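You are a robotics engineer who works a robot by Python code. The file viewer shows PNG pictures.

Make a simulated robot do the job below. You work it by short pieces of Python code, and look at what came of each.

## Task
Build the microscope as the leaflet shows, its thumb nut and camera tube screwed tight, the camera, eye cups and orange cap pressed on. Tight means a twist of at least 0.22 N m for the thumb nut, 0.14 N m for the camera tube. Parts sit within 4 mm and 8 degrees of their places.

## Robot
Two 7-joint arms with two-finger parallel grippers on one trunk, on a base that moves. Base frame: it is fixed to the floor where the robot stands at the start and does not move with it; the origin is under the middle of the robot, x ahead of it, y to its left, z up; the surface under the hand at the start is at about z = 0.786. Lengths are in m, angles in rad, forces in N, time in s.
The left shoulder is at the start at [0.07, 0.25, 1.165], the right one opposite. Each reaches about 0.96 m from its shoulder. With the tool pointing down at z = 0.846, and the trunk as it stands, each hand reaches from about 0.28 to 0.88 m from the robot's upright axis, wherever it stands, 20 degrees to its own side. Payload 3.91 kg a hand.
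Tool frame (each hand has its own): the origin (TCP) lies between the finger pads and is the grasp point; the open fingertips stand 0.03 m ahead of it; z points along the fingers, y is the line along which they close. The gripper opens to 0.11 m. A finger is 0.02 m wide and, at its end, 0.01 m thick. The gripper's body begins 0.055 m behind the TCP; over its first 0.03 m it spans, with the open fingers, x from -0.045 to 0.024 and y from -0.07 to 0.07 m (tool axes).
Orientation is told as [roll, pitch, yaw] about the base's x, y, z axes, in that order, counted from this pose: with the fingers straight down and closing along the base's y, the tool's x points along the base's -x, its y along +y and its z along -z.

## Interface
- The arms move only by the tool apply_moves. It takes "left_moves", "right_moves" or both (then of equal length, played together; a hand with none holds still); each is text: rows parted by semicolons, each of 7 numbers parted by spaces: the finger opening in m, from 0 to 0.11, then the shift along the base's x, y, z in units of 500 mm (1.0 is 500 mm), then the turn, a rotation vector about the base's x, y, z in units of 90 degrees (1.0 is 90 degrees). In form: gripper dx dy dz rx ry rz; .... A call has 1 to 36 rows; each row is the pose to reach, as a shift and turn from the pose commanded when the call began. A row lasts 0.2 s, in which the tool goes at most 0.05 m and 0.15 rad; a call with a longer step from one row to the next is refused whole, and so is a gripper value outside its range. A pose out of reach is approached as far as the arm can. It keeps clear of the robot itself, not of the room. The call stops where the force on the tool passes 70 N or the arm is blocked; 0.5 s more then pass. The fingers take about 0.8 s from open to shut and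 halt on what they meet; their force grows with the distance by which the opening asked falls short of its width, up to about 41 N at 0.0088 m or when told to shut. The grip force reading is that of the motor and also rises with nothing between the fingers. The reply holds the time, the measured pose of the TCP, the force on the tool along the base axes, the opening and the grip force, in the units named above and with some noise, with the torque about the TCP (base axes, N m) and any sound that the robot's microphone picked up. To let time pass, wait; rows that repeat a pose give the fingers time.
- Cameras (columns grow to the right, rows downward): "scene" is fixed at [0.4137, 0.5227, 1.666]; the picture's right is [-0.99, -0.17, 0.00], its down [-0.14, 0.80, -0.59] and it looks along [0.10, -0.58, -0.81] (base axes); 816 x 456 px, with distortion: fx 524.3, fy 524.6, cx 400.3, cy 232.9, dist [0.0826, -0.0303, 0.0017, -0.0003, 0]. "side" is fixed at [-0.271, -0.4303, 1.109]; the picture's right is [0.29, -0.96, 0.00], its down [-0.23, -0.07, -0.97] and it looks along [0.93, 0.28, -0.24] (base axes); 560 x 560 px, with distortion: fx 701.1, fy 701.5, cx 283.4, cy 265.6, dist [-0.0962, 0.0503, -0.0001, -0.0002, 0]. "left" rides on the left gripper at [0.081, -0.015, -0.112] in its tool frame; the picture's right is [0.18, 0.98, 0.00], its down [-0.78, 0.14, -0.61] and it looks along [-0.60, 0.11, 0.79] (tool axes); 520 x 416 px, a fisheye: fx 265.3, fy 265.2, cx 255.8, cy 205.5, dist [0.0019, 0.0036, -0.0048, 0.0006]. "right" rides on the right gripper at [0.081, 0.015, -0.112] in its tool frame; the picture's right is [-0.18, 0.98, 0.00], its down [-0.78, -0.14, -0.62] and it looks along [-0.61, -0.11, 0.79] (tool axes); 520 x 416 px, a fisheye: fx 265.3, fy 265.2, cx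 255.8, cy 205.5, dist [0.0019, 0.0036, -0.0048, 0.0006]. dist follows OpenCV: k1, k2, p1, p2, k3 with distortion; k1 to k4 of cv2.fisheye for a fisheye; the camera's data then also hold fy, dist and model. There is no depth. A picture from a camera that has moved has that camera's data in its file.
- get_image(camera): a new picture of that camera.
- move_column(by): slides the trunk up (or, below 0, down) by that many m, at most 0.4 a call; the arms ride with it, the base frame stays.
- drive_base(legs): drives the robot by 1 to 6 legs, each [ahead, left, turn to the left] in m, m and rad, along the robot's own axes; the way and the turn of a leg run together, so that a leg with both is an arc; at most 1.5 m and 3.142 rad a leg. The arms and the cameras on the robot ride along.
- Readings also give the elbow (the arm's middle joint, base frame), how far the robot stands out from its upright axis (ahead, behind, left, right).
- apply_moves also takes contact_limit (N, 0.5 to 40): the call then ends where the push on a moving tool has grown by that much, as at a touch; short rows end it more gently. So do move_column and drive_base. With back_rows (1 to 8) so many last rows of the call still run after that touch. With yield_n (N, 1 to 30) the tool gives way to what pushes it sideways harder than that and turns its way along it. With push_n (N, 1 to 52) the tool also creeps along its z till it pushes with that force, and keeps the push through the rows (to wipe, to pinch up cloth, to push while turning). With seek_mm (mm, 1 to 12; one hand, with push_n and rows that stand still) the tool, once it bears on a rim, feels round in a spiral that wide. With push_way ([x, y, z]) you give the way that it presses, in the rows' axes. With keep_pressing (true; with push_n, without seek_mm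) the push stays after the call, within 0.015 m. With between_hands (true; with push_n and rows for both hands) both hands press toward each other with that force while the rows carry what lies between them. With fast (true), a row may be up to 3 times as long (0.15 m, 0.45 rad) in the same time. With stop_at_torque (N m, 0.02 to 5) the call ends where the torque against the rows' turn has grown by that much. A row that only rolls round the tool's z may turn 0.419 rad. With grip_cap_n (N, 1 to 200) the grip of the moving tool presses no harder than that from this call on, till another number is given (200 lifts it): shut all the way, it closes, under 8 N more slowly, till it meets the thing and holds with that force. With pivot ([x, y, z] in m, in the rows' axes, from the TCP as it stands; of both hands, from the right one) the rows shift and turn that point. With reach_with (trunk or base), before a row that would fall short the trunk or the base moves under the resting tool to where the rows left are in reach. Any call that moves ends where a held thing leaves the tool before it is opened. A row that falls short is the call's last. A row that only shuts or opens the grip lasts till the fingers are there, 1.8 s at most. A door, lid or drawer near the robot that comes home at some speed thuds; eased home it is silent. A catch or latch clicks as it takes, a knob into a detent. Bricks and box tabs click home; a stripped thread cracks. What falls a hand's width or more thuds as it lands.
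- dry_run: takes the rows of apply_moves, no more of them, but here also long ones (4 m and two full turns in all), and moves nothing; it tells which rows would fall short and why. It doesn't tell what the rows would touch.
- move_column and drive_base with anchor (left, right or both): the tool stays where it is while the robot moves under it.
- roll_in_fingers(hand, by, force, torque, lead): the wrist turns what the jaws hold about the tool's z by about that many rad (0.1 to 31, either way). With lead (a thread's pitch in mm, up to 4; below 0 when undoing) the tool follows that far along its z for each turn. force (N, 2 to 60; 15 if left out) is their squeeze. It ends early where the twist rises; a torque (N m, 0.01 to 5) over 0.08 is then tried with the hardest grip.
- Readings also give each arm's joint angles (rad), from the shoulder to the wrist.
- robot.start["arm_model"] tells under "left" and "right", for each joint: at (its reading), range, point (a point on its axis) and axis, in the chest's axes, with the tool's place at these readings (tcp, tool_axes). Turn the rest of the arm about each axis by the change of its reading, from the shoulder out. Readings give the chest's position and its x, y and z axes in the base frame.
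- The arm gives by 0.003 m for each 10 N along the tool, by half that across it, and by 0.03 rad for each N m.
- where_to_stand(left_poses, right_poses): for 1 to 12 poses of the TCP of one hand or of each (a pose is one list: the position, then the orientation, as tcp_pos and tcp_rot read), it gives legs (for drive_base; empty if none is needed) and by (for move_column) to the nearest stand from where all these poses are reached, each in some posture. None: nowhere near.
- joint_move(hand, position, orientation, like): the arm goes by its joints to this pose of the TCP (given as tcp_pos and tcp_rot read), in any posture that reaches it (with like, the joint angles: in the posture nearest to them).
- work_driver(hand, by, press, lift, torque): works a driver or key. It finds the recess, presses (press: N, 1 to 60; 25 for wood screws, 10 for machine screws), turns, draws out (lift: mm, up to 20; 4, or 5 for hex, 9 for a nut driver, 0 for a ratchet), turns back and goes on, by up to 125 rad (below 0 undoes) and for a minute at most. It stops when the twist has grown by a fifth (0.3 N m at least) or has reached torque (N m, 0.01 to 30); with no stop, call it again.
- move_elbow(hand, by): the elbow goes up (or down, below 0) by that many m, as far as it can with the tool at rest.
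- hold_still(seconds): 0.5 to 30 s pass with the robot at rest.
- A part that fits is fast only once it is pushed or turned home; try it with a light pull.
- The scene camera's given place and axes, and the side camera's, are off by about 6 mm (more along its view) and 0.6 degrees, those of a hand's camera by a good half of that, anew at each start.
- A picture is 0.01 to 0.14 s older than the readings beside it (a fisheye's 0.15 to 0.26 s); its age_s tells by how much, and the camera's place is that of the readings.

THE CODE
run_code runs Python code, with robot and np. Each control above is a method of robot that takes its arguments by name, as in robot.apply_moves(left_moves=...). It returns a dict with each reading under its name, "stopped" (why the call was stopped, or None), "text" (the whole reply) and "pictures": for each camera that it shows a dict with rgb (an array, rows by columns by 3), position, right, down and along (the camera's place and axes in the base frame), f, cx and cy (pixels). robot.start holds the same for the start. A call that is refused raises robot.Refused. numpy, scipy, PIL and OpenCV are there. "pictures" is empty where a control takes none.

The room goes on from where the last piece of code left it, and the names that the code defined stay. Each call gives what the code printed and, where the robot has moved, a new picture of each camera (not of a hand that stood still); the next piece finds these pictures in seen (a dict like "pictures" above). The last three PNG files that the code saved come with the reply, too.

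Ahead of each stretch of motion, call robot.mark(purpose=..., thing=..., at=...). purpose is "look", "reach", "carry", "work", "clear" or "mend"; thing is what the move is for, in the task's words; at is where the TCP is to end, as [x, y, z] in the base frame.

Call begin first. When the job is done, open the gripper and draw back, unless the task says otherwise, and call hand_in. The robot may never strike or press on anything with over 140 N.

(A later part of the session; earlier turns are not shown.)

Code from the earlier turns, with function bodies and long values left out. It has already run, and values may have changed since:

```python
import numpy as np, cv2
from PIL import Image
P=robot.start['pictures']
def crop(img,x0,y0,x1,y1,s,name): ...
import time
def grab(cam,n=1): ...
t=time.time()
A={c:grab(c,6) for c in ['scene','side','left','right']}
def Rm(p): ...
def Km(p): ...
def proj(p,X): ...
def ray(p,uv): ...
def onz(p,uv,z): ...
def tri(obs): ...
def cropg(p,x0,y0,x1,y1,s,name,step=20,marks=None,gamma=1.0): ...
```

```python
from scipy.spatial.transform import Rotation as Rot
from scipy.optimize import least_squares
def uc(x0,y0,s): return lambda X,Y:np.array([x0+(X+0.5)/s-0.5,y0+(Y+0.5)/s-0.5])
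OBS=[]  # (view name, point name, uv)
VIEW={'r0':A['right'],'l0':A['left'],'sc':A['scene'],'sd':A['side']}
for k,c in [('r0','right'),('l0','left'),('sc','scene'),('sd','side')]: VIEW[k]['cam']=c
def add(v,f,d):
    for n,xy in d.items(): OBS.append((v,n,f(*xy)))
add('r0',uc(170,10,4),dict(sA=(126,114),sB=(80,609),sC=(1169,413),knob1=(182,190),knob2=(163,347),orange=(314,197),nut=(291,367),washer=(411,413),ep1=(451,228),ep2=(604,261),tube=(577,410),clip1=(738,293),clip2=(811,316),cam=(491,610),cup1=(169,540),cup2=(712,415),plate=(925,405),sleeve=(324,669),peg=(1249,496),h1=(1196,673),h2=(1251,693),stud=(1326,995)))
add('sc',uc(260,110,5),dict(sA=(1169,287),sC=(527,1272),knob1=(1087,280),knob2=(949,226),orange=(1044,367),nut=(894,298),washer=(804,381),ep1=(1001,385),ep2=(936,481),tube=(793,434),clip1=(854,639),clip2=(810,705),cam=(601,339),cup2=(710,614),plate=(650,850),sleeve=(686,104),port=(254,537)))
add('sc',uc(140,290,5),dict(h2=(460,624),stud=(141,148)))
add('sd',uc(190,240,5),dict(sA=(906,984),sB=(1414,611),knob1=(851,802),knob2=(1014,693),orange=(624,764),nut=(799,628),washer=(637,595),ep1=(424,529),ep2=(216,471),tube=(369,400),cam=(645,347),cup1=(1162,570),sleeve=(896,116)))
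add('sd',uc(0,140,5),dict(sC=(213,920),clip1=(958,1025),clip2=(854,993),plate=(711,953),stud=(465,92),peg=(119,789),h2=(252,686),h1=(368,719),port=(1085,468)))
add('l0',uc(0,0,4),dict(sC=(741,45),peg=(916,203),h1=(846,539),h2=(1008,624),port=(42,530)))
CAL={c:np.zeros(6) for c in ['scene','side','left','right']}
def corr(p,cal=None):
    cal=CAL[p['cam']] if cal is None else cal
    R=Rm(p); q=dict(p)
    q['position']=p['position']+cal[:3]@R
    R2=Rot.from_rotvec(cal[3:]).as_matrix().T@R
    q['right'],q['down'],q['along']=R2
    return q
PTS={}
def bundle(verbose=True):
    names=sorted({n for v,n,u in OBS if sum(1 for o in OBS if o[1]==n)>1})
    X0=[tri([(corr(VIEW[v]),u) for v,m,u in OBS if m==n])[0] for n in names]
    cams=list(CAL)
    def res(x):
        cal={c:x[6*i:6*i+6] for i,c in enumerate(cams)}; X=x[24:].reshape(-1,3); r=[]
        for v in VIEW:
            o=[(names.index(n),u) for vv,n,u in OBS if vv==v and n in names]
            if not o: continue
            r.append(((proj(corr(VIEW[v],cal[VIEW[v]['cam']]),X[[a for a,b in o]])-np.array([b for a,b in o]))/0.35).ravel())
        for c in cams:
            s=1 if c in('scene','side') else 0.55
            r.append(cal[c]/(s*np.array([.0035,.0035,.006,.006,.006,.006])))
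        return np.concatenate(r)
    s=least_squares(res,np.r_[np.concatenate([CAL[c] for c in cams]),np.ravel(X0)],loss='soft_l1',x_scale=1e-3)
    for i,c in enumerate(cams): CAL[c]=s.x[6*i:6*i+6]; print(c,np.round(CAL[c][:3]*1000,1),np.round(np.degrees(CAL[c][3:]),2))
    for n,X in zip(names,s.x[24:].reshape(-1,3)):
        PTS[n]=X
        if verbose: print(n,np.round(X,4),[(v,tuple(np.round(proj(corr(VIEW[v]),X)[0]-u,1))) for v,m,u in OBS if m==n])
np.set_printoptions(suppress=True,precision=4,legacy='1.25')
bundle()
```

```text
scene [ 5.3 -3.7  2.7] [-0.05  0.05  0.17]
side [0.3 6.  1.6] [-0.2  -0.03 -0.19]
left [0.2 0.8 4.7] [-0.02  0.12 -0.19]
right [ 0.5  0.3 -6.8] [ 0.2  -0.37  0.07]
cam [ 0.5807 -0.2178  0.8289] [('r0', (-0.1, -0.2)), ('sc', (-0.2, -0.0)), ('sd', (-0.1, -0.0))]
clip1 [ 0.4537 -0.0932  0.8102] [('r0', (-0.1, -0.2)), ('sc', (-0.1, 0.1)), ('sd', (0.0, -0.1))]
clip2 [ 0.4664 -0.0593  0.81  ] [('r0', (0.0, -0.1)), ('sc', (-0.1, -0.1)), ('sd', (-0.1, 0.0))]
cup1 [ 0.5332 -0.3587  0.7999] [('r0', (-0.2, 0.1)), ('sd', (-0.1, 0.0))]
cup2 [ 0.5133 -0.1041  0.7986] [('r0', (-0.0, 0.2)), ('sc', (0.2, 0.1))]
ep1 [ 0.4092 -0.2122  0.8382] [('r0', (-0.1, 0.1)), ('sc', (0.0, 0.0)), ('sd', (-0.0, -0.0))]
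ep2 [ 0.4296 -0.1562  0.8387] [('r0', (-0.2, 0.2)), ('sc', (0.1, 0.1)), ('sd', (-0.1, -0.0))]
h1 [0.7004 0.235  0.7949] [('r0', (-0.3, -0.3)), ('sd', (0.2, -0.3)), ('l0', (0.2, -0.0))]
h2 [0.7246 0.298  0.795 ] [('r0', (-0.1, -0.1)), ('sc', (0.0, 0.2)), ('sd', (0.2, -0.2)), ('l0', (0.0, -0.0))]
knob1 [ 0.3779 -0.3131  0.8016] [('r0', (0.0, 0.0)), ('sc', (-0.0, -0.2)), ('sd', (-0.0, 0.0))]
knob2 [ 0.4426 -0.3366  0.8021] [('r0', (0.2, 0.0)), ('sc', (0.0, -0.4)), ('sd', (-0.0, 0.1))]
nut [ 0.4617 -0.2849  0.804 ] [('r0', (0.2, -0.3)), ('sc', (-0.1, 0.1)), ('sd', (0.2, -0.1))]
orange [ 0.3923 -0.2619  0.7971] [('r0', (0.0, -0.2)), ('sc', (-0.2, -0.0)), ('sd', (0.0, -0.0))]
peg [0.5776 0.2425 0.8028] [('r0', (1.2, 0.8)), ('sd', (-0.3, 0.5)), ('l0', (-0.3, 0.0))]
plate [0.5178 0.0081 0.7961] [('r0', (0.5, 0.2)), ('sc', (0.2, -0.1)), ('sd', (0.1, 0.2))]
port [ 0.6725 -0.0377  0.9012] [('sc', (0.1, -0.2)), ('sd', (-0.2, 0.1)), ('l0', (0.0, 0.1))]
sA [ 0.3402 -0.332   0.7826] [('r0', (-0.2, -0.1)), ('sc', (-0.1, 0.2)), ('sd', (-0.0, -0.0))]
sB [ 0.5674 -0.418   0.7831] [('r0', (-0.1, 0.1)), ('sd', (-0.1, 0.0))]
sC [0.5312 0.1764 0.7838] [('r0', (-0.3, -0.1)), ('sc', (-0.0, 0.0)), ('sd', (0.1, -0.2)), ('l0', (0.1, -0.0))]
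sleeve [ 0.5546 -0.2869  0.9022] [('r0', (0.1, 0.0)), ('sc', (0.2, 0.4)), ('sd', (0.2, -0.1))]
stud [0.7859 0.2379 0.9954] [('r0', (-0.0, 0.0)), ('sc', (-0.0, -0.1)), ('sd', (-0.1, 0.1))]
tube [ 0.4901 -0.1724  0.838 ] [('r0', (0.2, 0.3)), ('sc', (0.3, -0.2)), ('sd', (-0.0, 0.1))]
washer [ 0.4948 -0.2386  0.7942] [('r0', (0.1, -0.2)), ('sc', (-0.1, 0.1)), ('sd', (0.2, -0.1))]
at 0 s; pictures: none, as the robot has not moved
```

```python
d=PTS['sC']-PTS['sA']; TH=-np.arctan2(d[0],d[1]); print(np.degrees(TH))
RT=Rot.from_euler('z',TH).as_matrix()   # table->base
def T(X): return np.asarray(X,float)@RT      # base->table
def B(X): return np.asarray(X,float)@RT.T    # table->base
for n,X in PTS.items(): print(n,T(X))
def topview(p,z,uc_,vc,half,px=500,step=0.01,gamma=1.0,circles=(),label=None):
    # picture: up=+u, left=+v
    g=(np.arange(px)+0.5)/px*2*half-half
    U=uc_-g[:,None]+0*g[None,:]; V=vc-g[None,:]+0*g[:,None]
    uv=proj(corr(p),B(np.c_[U.ravel(),V.ravel(),np.full(px*px,z)])).reshape(px,px,2).astype(np.float32)
    im=cv2.remap(p['rgb'],uv[...,0],uv[...,1],cv2.INTER_CUBIC)
    if gamma!=1: im=(255*(im/255.)**gamma).astype(np.uint8)
    s=px/2/half; f=lambda u,v:(int(round((vc-v+half)*s-.5)),int(round((uc_-u+half)*s-.5)))
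    for k in range(int(np.ceil((uc_-half)/step)),int((uc_+half)/step)+1):
        y=f(k*step,0)[1]; cv2.line(im,(0,y),(8,y),(255,255,0),1); cv2.putText(im,'%d'%round(k*step*1000),(10,y+4),0,0.35,(255,60,0),1)
    for k in range(int(np.ceil((vc-half)/step)),int(np.floor((vc+half)/step))+1):
        x=f(0,k*step)[0]; cv2.line(im,(x,0),(x,8),(255,255,0),1); cv2.putText(im,'%d'%round(k*step*1000),(x-10,20),0,0.35,(255,60,0),1)
    for (u,v,r) in circles:
        for a in np.linspace(0,2*np.pi,48,endpoint=False): cv2.circle(im,f(u+r*np.cos(a),v+r*np.sin(a)),1,(0,255,0),-1)
    if label: cv2.putText(im,label,(px//2-40,px-8),0,0.5,(255,0,255),1)
    return im
def save(name,*ims):
    h=max(i.shape[0] for i in ims)
    Image.fromarray(np.hstack([np.pad(i,((0,h-i.shape[0]),(0,4),(0,0))) for i in ims])).save(name)
# ring top height from side + left + scene
for z in (0.835,0.845):
    pass
save('a.png',*[topview(VIEW[v],0.842,0.59,0.33,0.11,520,0.02) for v in ('l0','sc','r0')])
save('b.png',*[topview(VIEW[v],0.795,0.56,0.50,0.14,520,0.02) for v in ('l0','sc','r0')])
cropg(A['side'],290,140,560,350,6,'c.png',step=0)
```

```text
-20.583063152051515
cam [0.6202 0.0002 0.8289]
clip1 [0.4575 0.0723 0.8102]
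clip2 [0.4575 0.1084 0.81  ]
cup1 [ 0.6253 -0.1484  0.7999]
cup2 [0.5171 0.083  0.7986]
ep1 [ 0.4577 -0.0548  0.8382]
ep2 [0.4571 0.0048 0.8387]
h1 [0.5731 0.4662 0.7949]
h2 [0.5736 0.5337 0.795 ]
knob1 [ 0.4639 -0.1603  0.8016]
knob2 [ 0.5326 -0.1595  0.8021]
nut [ 0.5324 -0.1044  0.804 ]
orange [ 0.4593 -0.1073  0.7971]
peg [0.4555 0.4301 0.8028]
plate [0.4819 0.1897 0.7961]
port [0.6428 0.2012 0.9012]
sA [ 0.4352 -0.1912  0.7826]
sB [ 0.6781 -0.1918  0.7831]
sC [0.4352 0.3519 0.7838]
sleeve [ 0.6201 -0.0736  0.9022]
stud [0.6521 0.4991 0.9954]
tube [0.5194 0.011  0.838 ]
washer [ 0.5471 -0.0494  0.7942]
at 0 s; pictures: a.png, b.png, c.png
```

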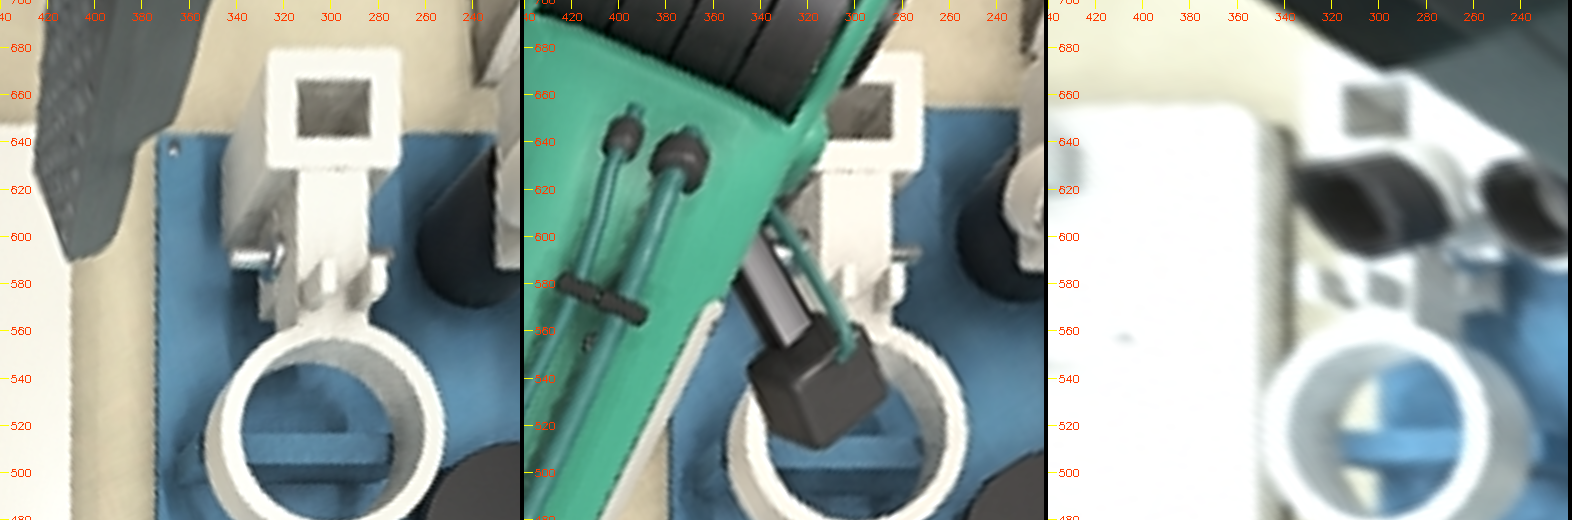

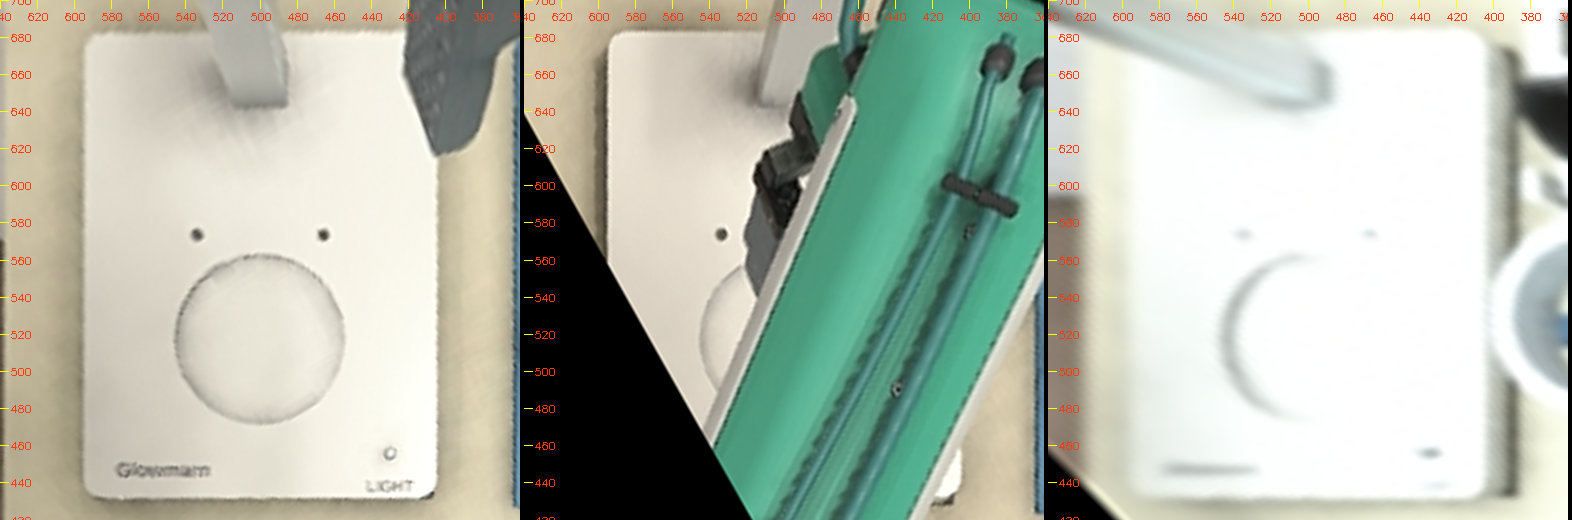

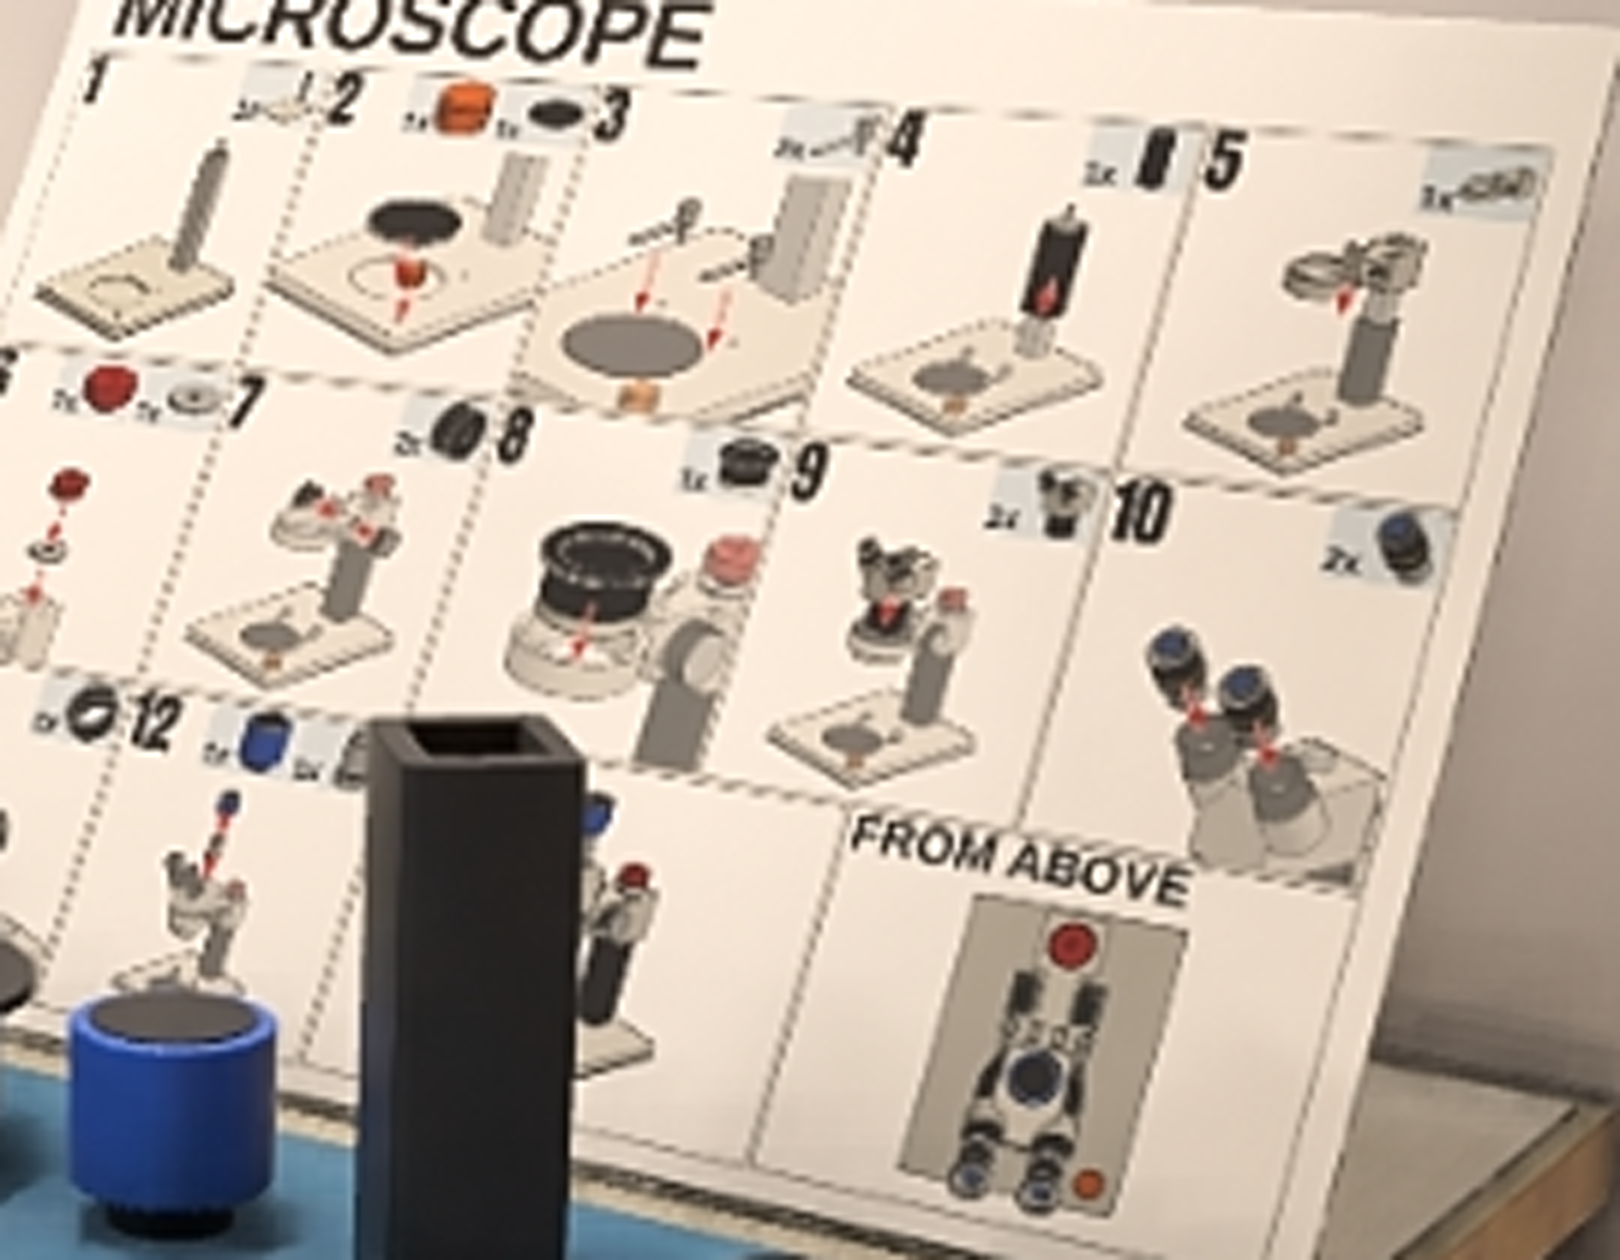

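```python
AM=robot.start['arm_model']
def fk(h,q,full=False):
    m=AM[h]; R=np.eye(3); t=np.zeros(3); pts=[];axs=[]
    for i in range(7):
        a=np.array(m['axis'][i]); a=a/np.linalg.norm(a); p=np.array(m['point'][i])
        pts.append(R@p+t); axs.append(R@a)
        Ri=Rot.from_rotvec(a*(q[i]-m['at'][i])).as_matrix()
        t=R@(p-Ri@p)+t; R=R@Ri
    P=R@np.array(m['tcp'])+t; Rt=R@np.array(m['tool_axes']).T
    return (P,Rt,np.array(pts),np.array(axs)) if full else (P,Rt)
R0=np.diag([-1.,1,-1])
def Rtool(yaw=0,pitch=0,roll=0):
    # in table frame, degrees; pitch>0: fingers point away from the hand camera side (forward)
    return Rot.from_euler('z',yaw,degrees=True).as_matrix()@Rot.from_euler('x',roll,degrees=True).as_matrix()@Rot.from_euler('y',-pitch,degrees=True).as_matrix()@R0
def ik(h,P,R,q0,iters=60):
    lo,hi=np.array(AM[h]['range']).T; mid=(lo+hi)/2; q=np.array(q0,float)
    for it in range(iters):
        p,r,pts,axs=fk(h,q,True)
        e=np.r_[P-p,0.3*Rot.from_matrix(R@r.T).as_rotvec()]
        J=np.vstack([np.cross(axs,p-pts).T,0.3*axs.T])
        Ji=J.T@np.linalg.inv(J@J.T+1e-4*np.eye(6))
        m=np.minimum(q-lo,hi-q); g=-np.sign(q-mid)*np.maximum(0,0.6-m)*0.5
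        dq=Ji@e+(np.eye(7)-Ji@J)@g*(it<iters-8)
        dq*=min(1,0.3/(np.abs(dq).max()+1e-9)); q=np.clip(q+dq,lo,hi)
    p,r,pts,axs=fk(h,q,True)
    return q,np.linalg.norm(P-p)+0.3*np.linalg.norm(Rot.from_matrix(R@r.T).as_rotvec()),np.minimum(q-lo,hi-q),pts
def test(h,stand,poses,verbose=True):
    u,v,hd,z=stand; Rs=Rot.from_euler('z',hd,degrees=True).as_matrix(); out=[]
    for n,(P,R) in poses.items():
        q,e,m,pts=ik(h,Rs.T@(np.array(P)-[u,v,z]),Rs.T@R,AM[h]['at'])
        out.append((n,e,m.min()))
        if verbose: print(f'{n:9s} err {e*1000:5.1f} marg {m.min():.2f} j{m.argmin()+1}',np.round(q,2),'elbow',np.round(Rs@pts[3]+[u,v,z],2))
    return out
poses=dict(orange=((.459,-.107,.815),Rtool()),knob1=((.464,-.16,.815),Rtool()),cup1=((.625,-.148,.815),Rtool()),sleeve=((.62,-.074,.9),Rtool(-45,35)),
 peg=((.455,.43,.83),Rtool()),h2=((.573,.534,.83),Rtool()),slv=((.652,.5,1.13),Rtool(0,35)),hold=((.6,.5,1.07),Rtool()),nut=((.652,.5,1.01),Rtool(-60)),nut2=((.652,.5,1.01),Rtool(60)),
 kL=((.59,.54,.95),Rtool(-90,60)),kR=((.59,.46,.95),Rtool(90,60)),ep=((.42,.47,1.12),Rtool(0,30)),cam=((.53,.5,1.17),Rtool()))
for st in [(0.05,-0.0,0,1.2),(0.08,0.05,-10,1.25)]:
    print(st); test('left',st,poses)
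print(T([0,0,0]))
```

```text
(0.05, -0.0, 0, 1.2)
orange    err   0.0 marg 0.47 j2 [ 1.23  0.07 -1.75  1.72  1.2  -1.43  1.71] elbow [0.49 0.26 1.06]
knob1     err   0.0 marg 0.34 j2 [ 1.21 -0.06 -1.73  1.57  1.21 -1.45  1.68] elbow [0.49 0.21 1.06]
cup1      err   0.0 marg 0.30 j2 [ 1.22 -0.1  -1.61  1.11  1.26 -1.42  1.24] elbow [0.49 0.19 1.07]
sleeve    err   0.0 marg 0.71 j2 [ 0.99  0.31 -1.27  1.79  0.72 -1.25  0.57] elbow [0.44 0.35 0.99]
peg       err   0.0 marg 0.43 j4 [ 0.58  1.39 -1.03  2.08  1.22 -1.28  0.69] elbow [0.17 0.64 1.13]
h2        err   0.0 marg 0.64 j6 [ 0.75  1.24 -1.    1.59  1.32 -1.36  0.3 ] elbow [0.22 0.62 1.1 ]
slv       err   0.0 marg 0.65 j6 [ 1.09  1.33 -0.78  1.83  1.28 -1.36  0.44] elbow [0.22 0.63 1.16]
hold      err   0.0 marg 0.44 j6 [ 2.03  1.24 -2.    1.67  1.72 -1.57  0.39] elbow [0.25 0.62 1.26]
nut       err   0.0 marg 0.52 j6 [ 1.76  1.14 -1.84  1.5   1.66 -1.48 -0.7 ] elbow [0.3  0.61 1.23]
nut2      err   0.0 marg 0.52 j6 [ 1.75  1.14 -1.83  1.5   1.65 -1.49  1.39] elbow [0.3  0.61 1.23]
kL        err   0.0 marg 0.35 j6 [ 0.77  1.21 -0.83  1.11  2.38 -1.66 -1.78] elbow [0.23 0.62 1.1 ]
kR        err   0.0 marg 0.05 j6 [ 1.7   0.87 -2.17  1.83  0.94 -1.95  2.56] elbow [0.38 0.55 1.22]
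ep        err   0.0 marg 0.11 j4 [ 1.14  1.98 -0.96  2.41  1.59 -1.13  0.53] elbow [-0.01  0.62  1.27]
cam       err   0.0 marg 0.20 j6 [ 2.35  1.35 -2.05  1.8   1.8  -1.81  0.44] elbow [0.2  0.64 1.27]
(0.08, 0.05, -10, 1.25)
orange    err   0.0 marg 0.51 j2 [ 1.1   0.11 -1.75  1.71  1.08 -1.42  1.85] elbow [0.54 0.25 1.07]
knob1     err   0.0 marg 0.39 j2 [ 1.09 -0.01 -1.72  1.55  1.09 -1.44  1.8 ] elbow [0.53 0.2  1.06]
cup1      err   0.0 marg 0.41 j2 [ 1.11  0.01 -1.56  1.18  1.14 -1.41  1.38] elbow [0.54 0.21 1.07]
sleeve    err   0.0 marg 0.65 j4 [ 0.88  0.4  -1.3   1.86  0.55 -1.25  0.76] elbow [0.5  0.37 1.02]
peg       err   0.0 marg 0.30 j4 [ 0.36  1.55 -1.13  2.21  1.03 -0.99  0.99] elbow [0.27 0.68 1.23]
h2        err   0.0 marg 0.72 j4 [ 0.47  1.49 -1.05  1.79  1.36 -1.04  0.51] elbow [0.29 0.67 1.21]
slv       err   0.0 marg 0.41 j4 [ 0.86  1.76 -0.85  2.11  1.32 -1.02  0.68] elbow [0.22 0.68 1.3 ]
hold      err   0.0 marg 0.42 j6 [ 0.85  1.58 -0.83  1.95  1.58 -1.59  0.55] elbow [0.27 0.68 1.25]
nut       err   0.0 marg 0.50 j6 [ 1.1   1.45 -1.18  1.79  1.5  -1.5  -0.54] elbow [0.32 0.66 1.23]
nut2      err   0.0 marg 0.49 j6 [ 1.03  1.44 -1.11  1.79  1.49 -1.51  1.56] elbow [0.32 0.66 1.22]
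kL        err   0.0 marg 0.08 j5 [ 0.6   1.57 -1.16  1.39  2.78 -1.33 -2.07] elbow [0.28 0.68 1.24]
kR        err  11.0 marg 0.00 j6 [ 1.55  1.06 -2.15  2.    0.93 -2.01  2.78] elbow [0.46 0.58 1.24]
ep        err  91.6 marg 0.00 j4 [ 1.72  2.3  -1.49  2.51  1.43 -1.3   0.53] elbow [-0.    0.64  1.21]
cam       err   0.0 marg 0.41 j4 [ 0.47  2.   -0.44  2.1   1.94 -1.44  0.49] elbow [0.2  0.66 1.4 ]
[0. 0. 0.]
at 0 s; pictures: none, as the robot has not moved
```

```python
def pose_of(r,h='left'):
    P=np.array(r[h+'_tcp_pos'],float); R=Rot.from_euler('xyz',r[h+'_tcp_rot']).as_matrix()@R0
    return P,R
r=robot.get_image(camera='left'); print(r['text']); print(r.keys())
pp=np.array([robot.get_image(camera='left')['pictures']['left']['position'] for i in range(5)]); print(pp)
P,R=pose_of(robot.start); p=robot.start['pictures']['left']
print((p['position']-P)@R, Rm(p)@R)
p=dict(A['left']); 
mk=[]
for s in(-1,1):
    for x in(-.01,.01):
        mk.append(proj(p,[P+R@[x,s*.055,z] for z in np.linspace(-.03,.03,13)]))
    mk.append(proj(p,[P+R@[x,s*.055,.03] for x in np.linspace(-.01,.01,9)]))
    mk.append(proj(p,[P+R@[.01,s*y,.03] for y in np.linspace(.055,.065,5)]))
save('a.png',cropg(p,70,120,190,250,6,None,marks=mk,gamma=.7),cropg(p,310,150,430,280,6,None,marks=mk,gamma=.7))
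sc=corr(VIEW['sc'])
for uv,z in [((515,192),0),((632,242),0),((582,157),.75),((632,170),.75),((632,60),.75),((336,1),1.07),((198,116),1.07)]: print(uv,T(onz(sc,uv,z)))
print('leaflet',T(tri([(sc,(335.5,0.5)),(corr(VIEW['sd']),(559.5,145))])[0]),T(tri([(sc,(196.5,114.5)),(corr(VIEW['sd']),(306,131.5))])[0]),T(tri([(sc,(395.5,119)),(corr(VIEW['sd']),(506,360))])[0]))
```

```text
taken
dict_keys(['stopped', 'text', 'taken', 'pictures'])
[[0.5422 0.2702 1.1507]
 [0.5422 0.2702 1.1507]
 [0.5422 0.2702 1.1507]
 [0.5422 0.2702 1.1507]
 [0.5422 0.2702 1.1507]]
[ 0.082  -0.0139 -0.1112] [[ 0.1776  0.9842 -0.0006]
 [-0.777   0.1399 -0.6139]
 [-0.604   0.1095  0.7893]]
(515, 192) [ 0.5072 -0.8344  0.    ]
(632, 242) [ 0.0259 -0.8238  0.    ]
(582, 157) [ 0.2757 -0.3563  0.75  ]
(632, 170) [ 0.163  -0.3727  0.75  ]
(632, 60) [ 0.2819 -0.7772  0.75  ]
(336, 1) [ 0.8249 -0.1804  1.07  ]
(198, 116) [0.8279 0.2174 1.07  ]
leaflet [ 0.8577 -0.2215  1.0404] [0.8614 0.1971 1.0418] [ 0.7123 -0.2213  0.7806]
at 0 s; pictures: a.png
```

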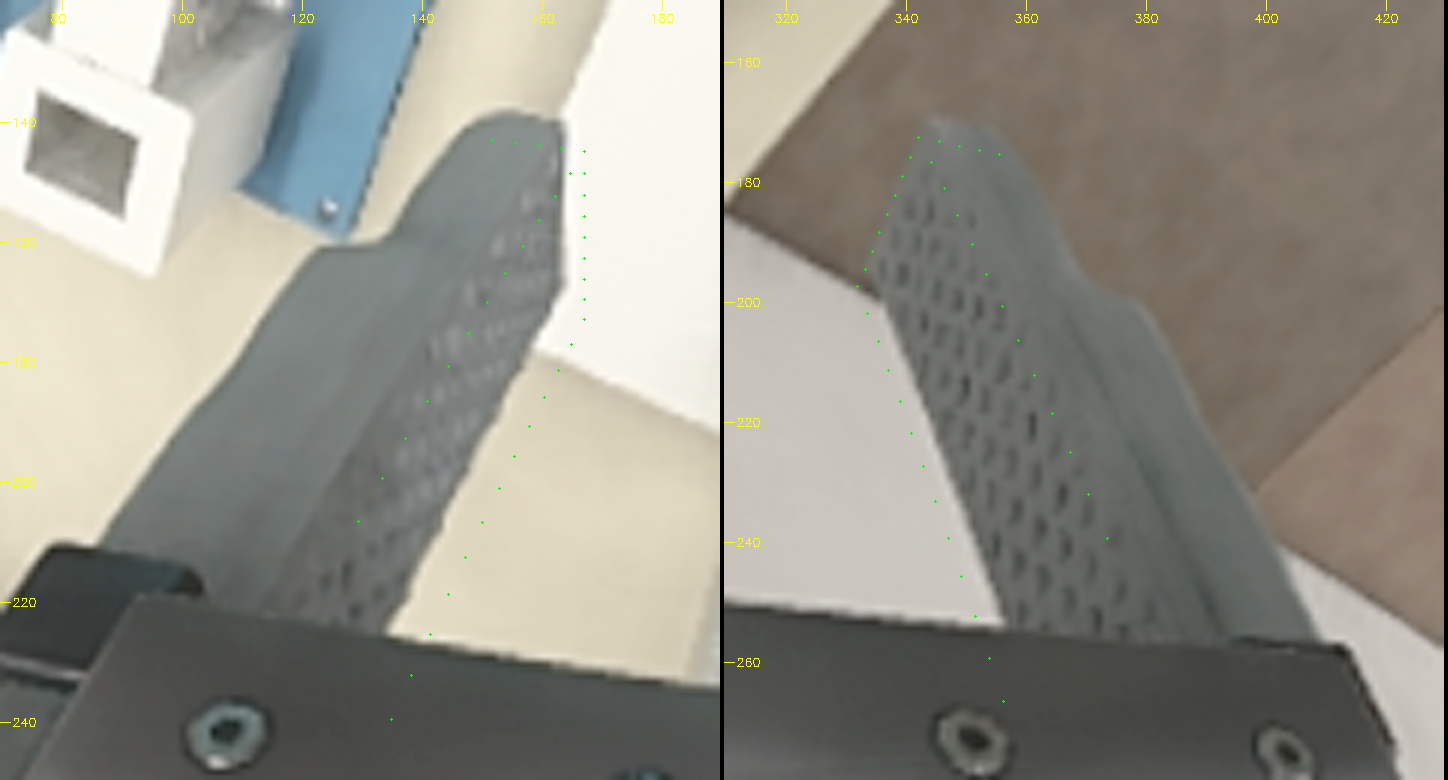

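```python
MT={'left':np.array([0.081,-0.0147,-0.112]),'right':np.array([0.081,0.0147,-0.112])}
def mkR(right,along):
    r=np.array(right)/np.linalg.norm(right); a=np.array(along); a=a-r*(a@r); a/=np.linalg.norm(a); return np.array([r,np.cross(a,r),a])
MR={'left':mkR([0.1783,0.984,0],[-0.605,0.1097,0.7885]),'right':mkR([-0.1783,0.984,0],[-0.605,-0.1097,0.7885])}
def tcp_of(p,h='left'):
    U_,_,Vt=np.linalg.svd(Rm(p).T@MR[h]); R=U_@Vt
    return T(p['position']-R@MT[h]),RT.T@R     # table frame
def ypr(R):
    a=Rot.from_matrix(R@R0).as_euler('ZXY',degrees=True); return np.array([a[0],-a[2],a[1]])
LOG=[]; LAST={'left':robot.start['pictures']['left'],'right':robot.start['pictures']['right']}; GRIP={'left':.11,'right':.11}
def cur(h='left',fresh=False):
    if fresh: LAST[h]=robot.get_image(camera=h)['pictures'][h]
    P,R=tcp_of(LAST[h],h); return np.r_[P,ypr(R)]
def plan(h,wps,blend=0.05,v=0.044,w=0.13,acc=0.016,n=None,start=None):
    # wps: [u,v,z,yaw,pitch,roll,(grip)] in the bench frame
    s0=np.r_[cur(h) if start is None else start,GRIP[h]]; W=[s0]
    for q in wps:
        q=np.array(q,float); W.append(q if len(q)==7 else np.r_[q,W[-1][6]])
    dist=lambda a,b:max(np.linalg.norm(a[:3]-b[:3]),Rot.from_matrix(Rtool(*a[3:6])@Rtool(*b[3:6]).T).magnitude()*v/w)
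    D=[W[0]]
    for i in range(1,len(W)):
        if i<len(W)-1:
            l0=np.linalg.norm(W[i][:3]-W[i-1][:3])+1e-9; l1=np.linalg.norm(W[i][:3]-W[i+1][:3])+1e-9
            bl=blend[i-1] if hasattr(blend,'__len__') else blend
            a=W[i]+(W[i-1]-W[i])*min(.5,bl/l0); b=W[i]+(W[i+1]-W[i])*min(.5,bl/l1); st=D[-1]
            D+=[st+(a-st)*t for t in np.linspace(0,1,25)[1:]]+[(1-t)**2*a+2*t*(1-t)*W[i]+t*t*b for t in np.linspace(0,1,25)[1:]]
        else:
            st=D[-1]; D+=[st+(W[i]-st)*t for t in np.linspace(0,1,25)[1:]]
    D=np.array(D); S=np.r_[0,np.cumsum([dist(a,b)+1e-9 for a,b in zip(D,D[1:])])]; L=S[-1]
    N=1 if n is None else n
    while True:
        st=np.array([min(v,acc*(i+1),acc*(N-i)*0.8) for i in range(N)])
        if st.sum()>=L or N>80: break
        N+=1
    s=np.cumsum(st)/st.sum()*L
    Q=np.array([np.interp(s,S,D[:,k]) for k in range(7)]).T
    return s0,Q
def rows_of(s0,Q):
    Ra=Rtool(*s0[3:6]); out=[]
    for q in Q:
        rv=B(Rot.from_matrix(Rtool(*q[3:6])@Ra.T).as_rotvec())/(np.pi/2)
        out.append('%.4f %.5f %.5f %.5f %.5f %.5f %.5f'%(np.clip(q[6],0,.11),*(B(q[:3]-s0[:3])/.5),*rv))
    return '; '.join(out)
def report(r,h='left'):
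    global RES
    RES=r; LOG.append(r)
    for k in('left','right'):
        if k in r['pictures']: LAST[k]=r['pictures'][k]
        elif k==h: cur(k,True)
    c=cur(h)
    print('t %.1f'%r['time'],'stop:',r['stopped'],'| pos',np.round(c[:3]*1000,1),'ypr',np.round(c[3:],2),'F',np.round(T(r[h+'_force']),1),'M',np.round(T(r[h+'_ft_torque']),2),'open',r[h+'_opening'],r[h+'_finger_force'],'\n   q',r[h+'_joint angles'],'elbow',np.round(T(r[h+'_elbow']),2),'chest',np.round(T(r['chest position']),3))
    known=('time','left_','right_','trunk','robot x','stands','chest')
    for l in r['text'].split('\n'):
        if not l.startswith(known): print('   >',l)
    return r
def go(wps,h='left',dry=False,extra=None,**kw):
    pk={k:kw.pop(k) for k in('blend','v','w','acc','n') if k in kw}
    s0,Q=plan(h,wps,**pk)
    if extra is not None: Q=np.vstack([Q]+[np.r_[Q[-1,:6],g] for g in extra])
    if dry: print(len(Q),'rows;',robot.dry_run(**{h+'_moves':rows_of(s0,Q)})['text']); return
    r=robot.apply_moves(**{h+'_moves':rows_of(s0,Q)},**kw); GRIP[h]=Q[-1,6]
    return report(r,h)
def mark(purpose,thing,at): robot.mark(purpose=purpose,thing=thing,at=[float(x) for x in np.round(B(at[:3]),4)])
print(cur('left'),cur('right'))
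save('a.png',topview(VIEW['r0'],0.80,0.545,-0.07,0.13,760,0.02),topview(VIEW['sc'],0.80,0.545,-0.07,0.13,760,0.02))
save('b.png',topview(VIEW['r0'],0.80,0.545,0.12,0.13,760,0.02),topview(VIEW['sc'],0.80,0.545,0.12,0.13,760,0.02))
save('c.png',topview(VIEW['r0'],0.902,0.62,-0.074,0.04,600,0.01,.6),topview(VIEW['sc'],0.902,0.62,-0.074,0.04,600,0.01,.6))
```

```text
[ 0.4832  0.4859  1.0387 20.6019 -0.0221  0.0186] [ 0.4949 -0.0867  1.1292 20.5978  0.0264  0.0141]
at 0 s; pictures: a.png, b.png, c.png
```

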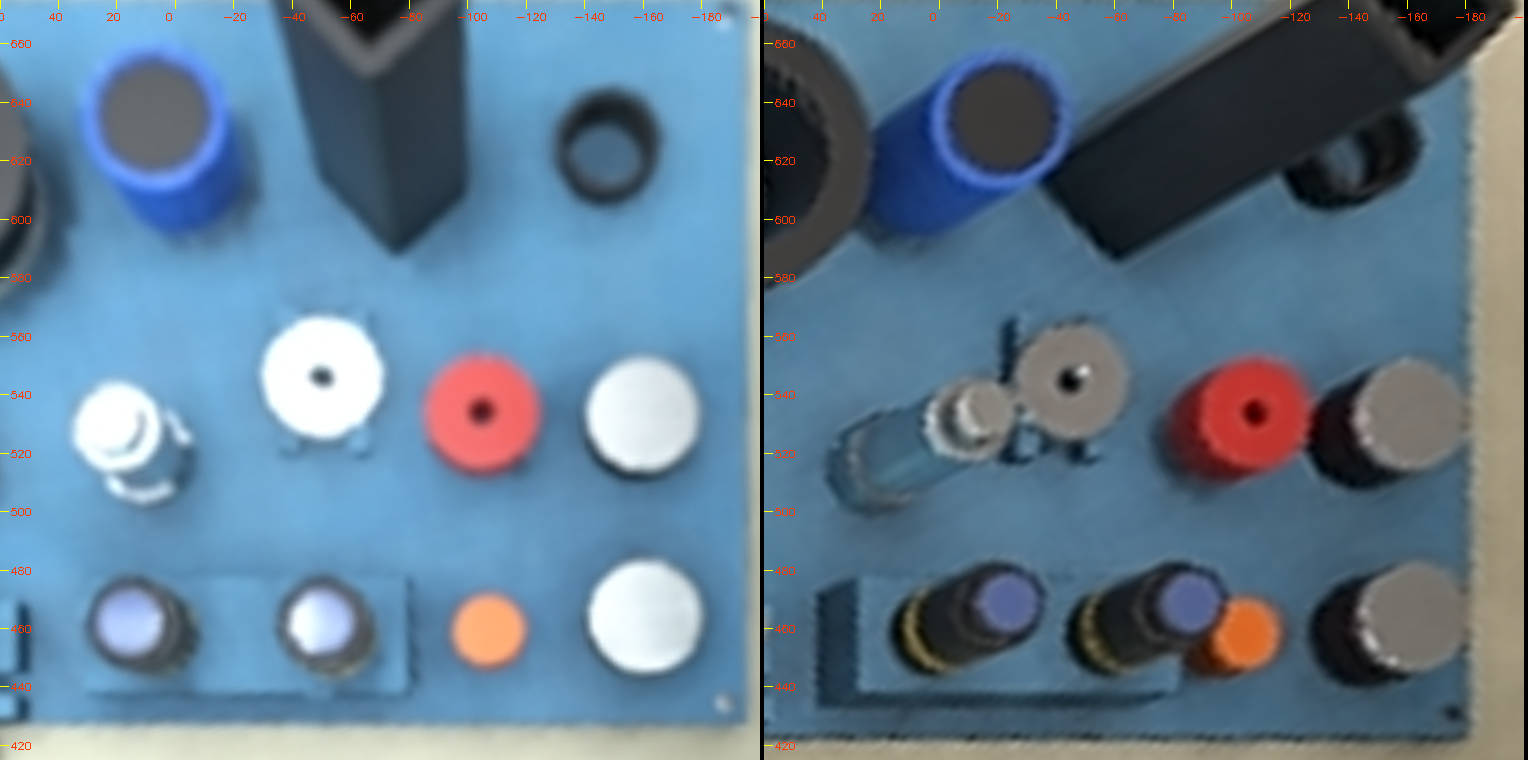

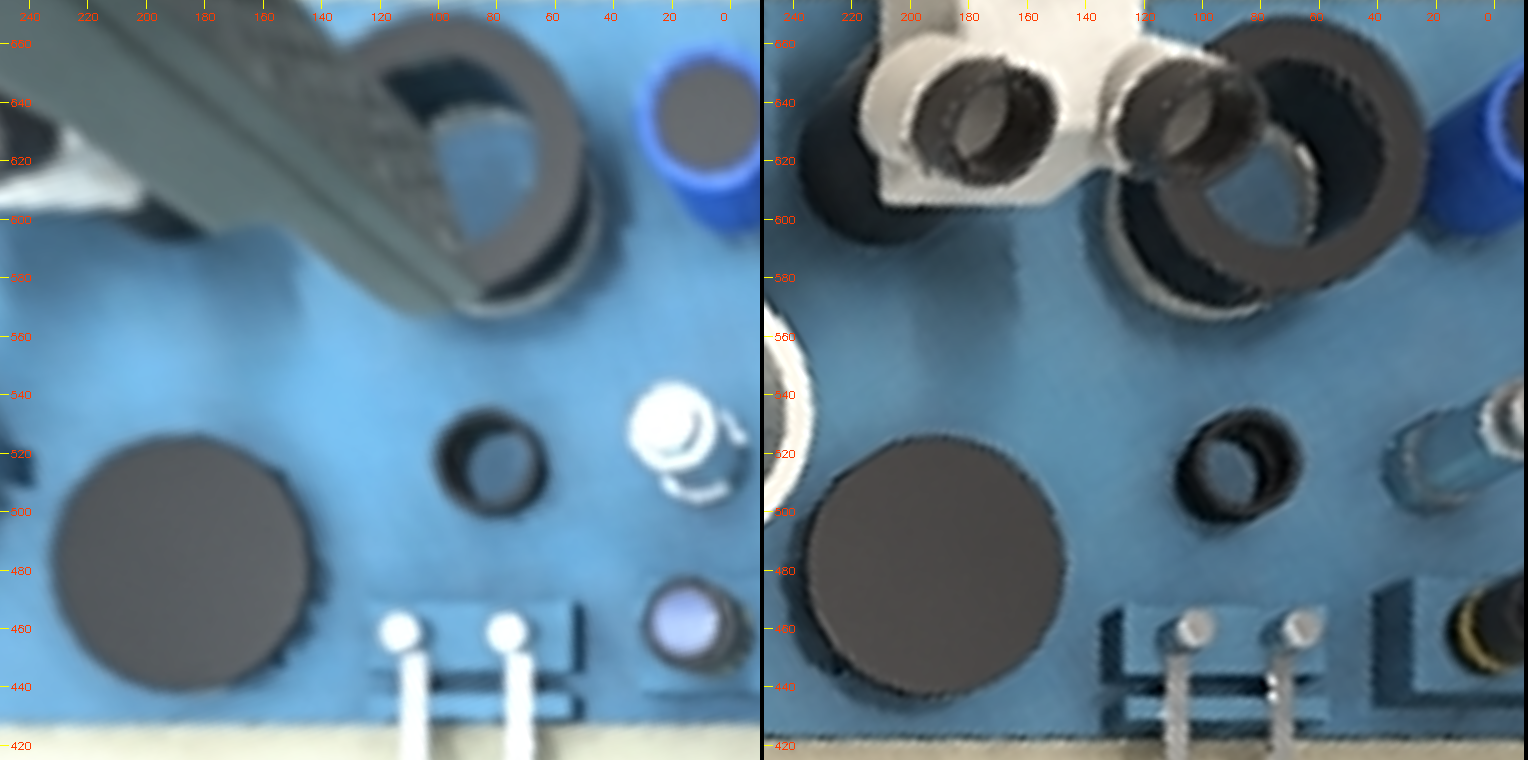

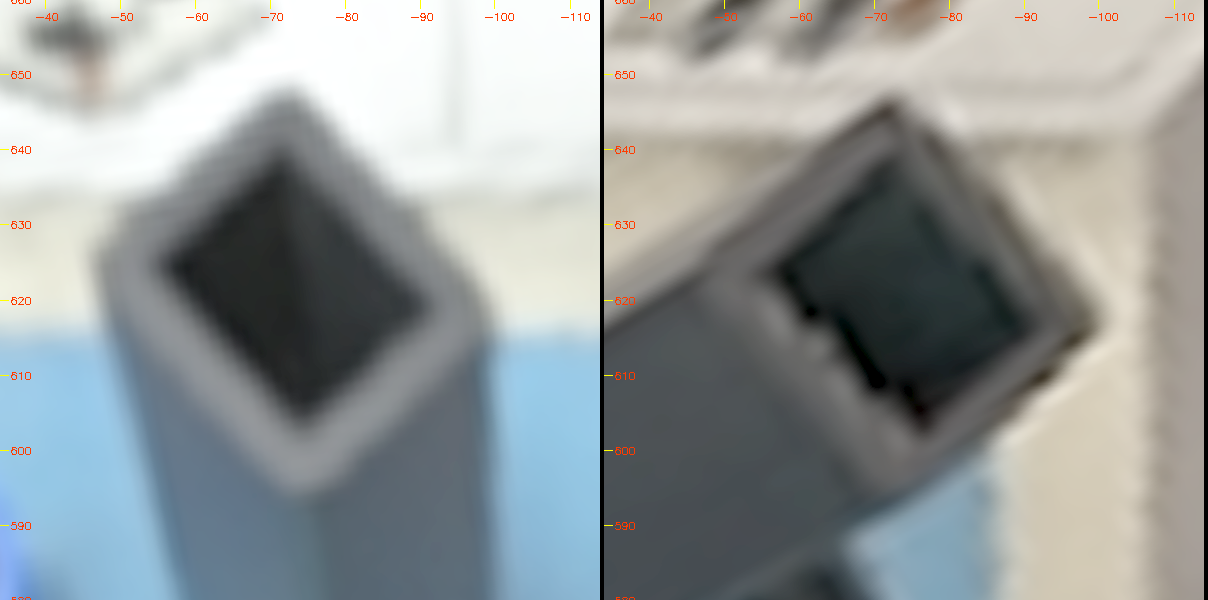

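```python
mark('reach','orange cap',[0.459,-0.107,0.816])
r=report(robot.drive_base(legs=[[0.032,0.0,float(TH)]]))
print(r['robot x, y, heading'],cur('right',True),r['stands out'])
```

```text
t 1.6 stop: None | pos [ 652.7  298.2 1040.8] ypr [ 0.64 -0.06 -0.02] F [0.4 0.1 0.4] M [0.   0.   0.01] open 0.1099 0.1 
   q [1.243, 0.733, -0.906, 1.641, 1.333, -2.014, 0.773] elbow [0.39 0.52 1.08] chest [0.035 0.006 1.164]
[0.033, -0.0072, -0.348] [ 0.4652 -0.2435  1.1288  0.5989 -0.0537 -0.0865] [0.681, 0.29, 0.594, 0.648]
at 2 s; pictures: scene, right, left, side
```

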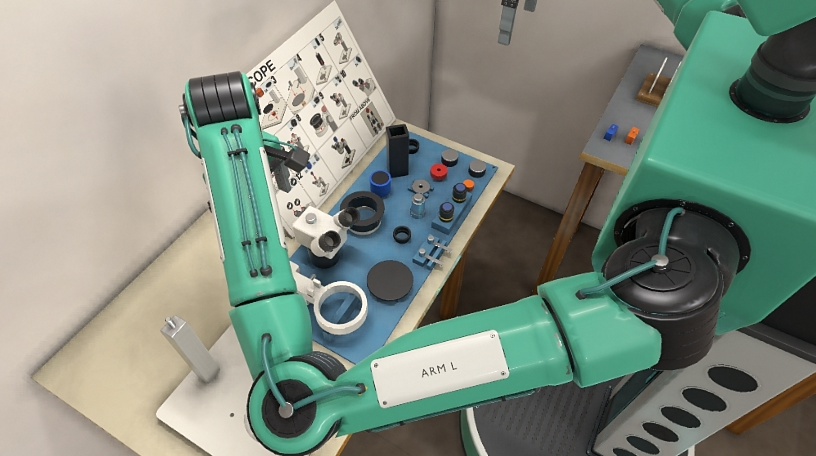

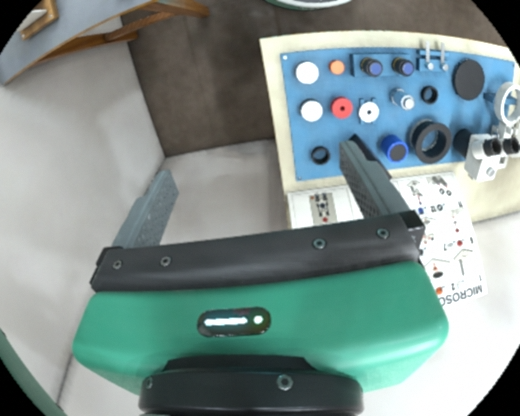

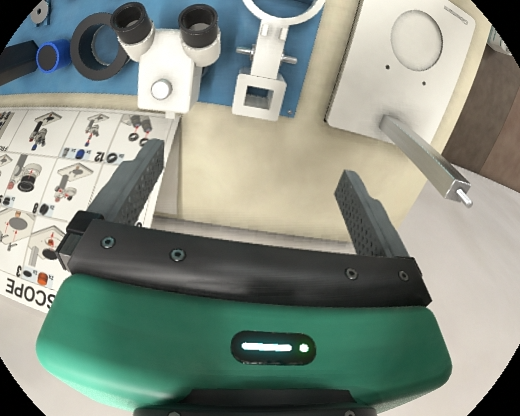

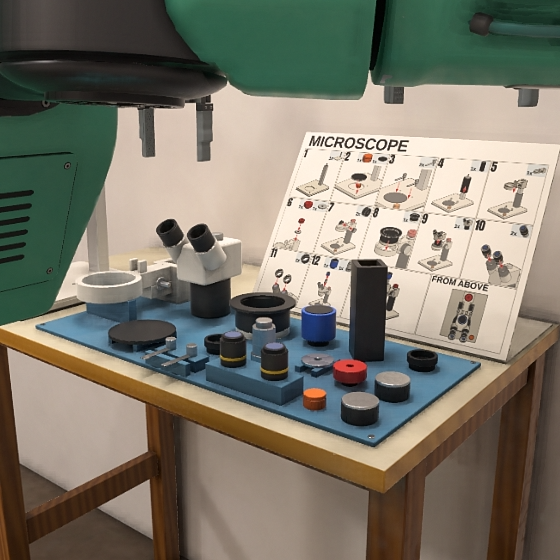

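```python
def snap(name,cam='left',n=3):
    p=grab(cam,n); p['cam']=cam; p['grip']=RES.get(cam+'_opening'); VIEW[name]=p; return p
snap('l1',n=5); snap('r1','right',4)
cropg(VIEW['l1'],90,0,330,130,6,'a.png',step=10)
cropg(VIEW['l1'],320,0,500,220,6,'b.png',step=10)
cropg(VIEW['r1'],270,35,520,190,6,'c.png',step=10)
```

```text
at 2 s; pictures: a.png, b.png, c.png
```

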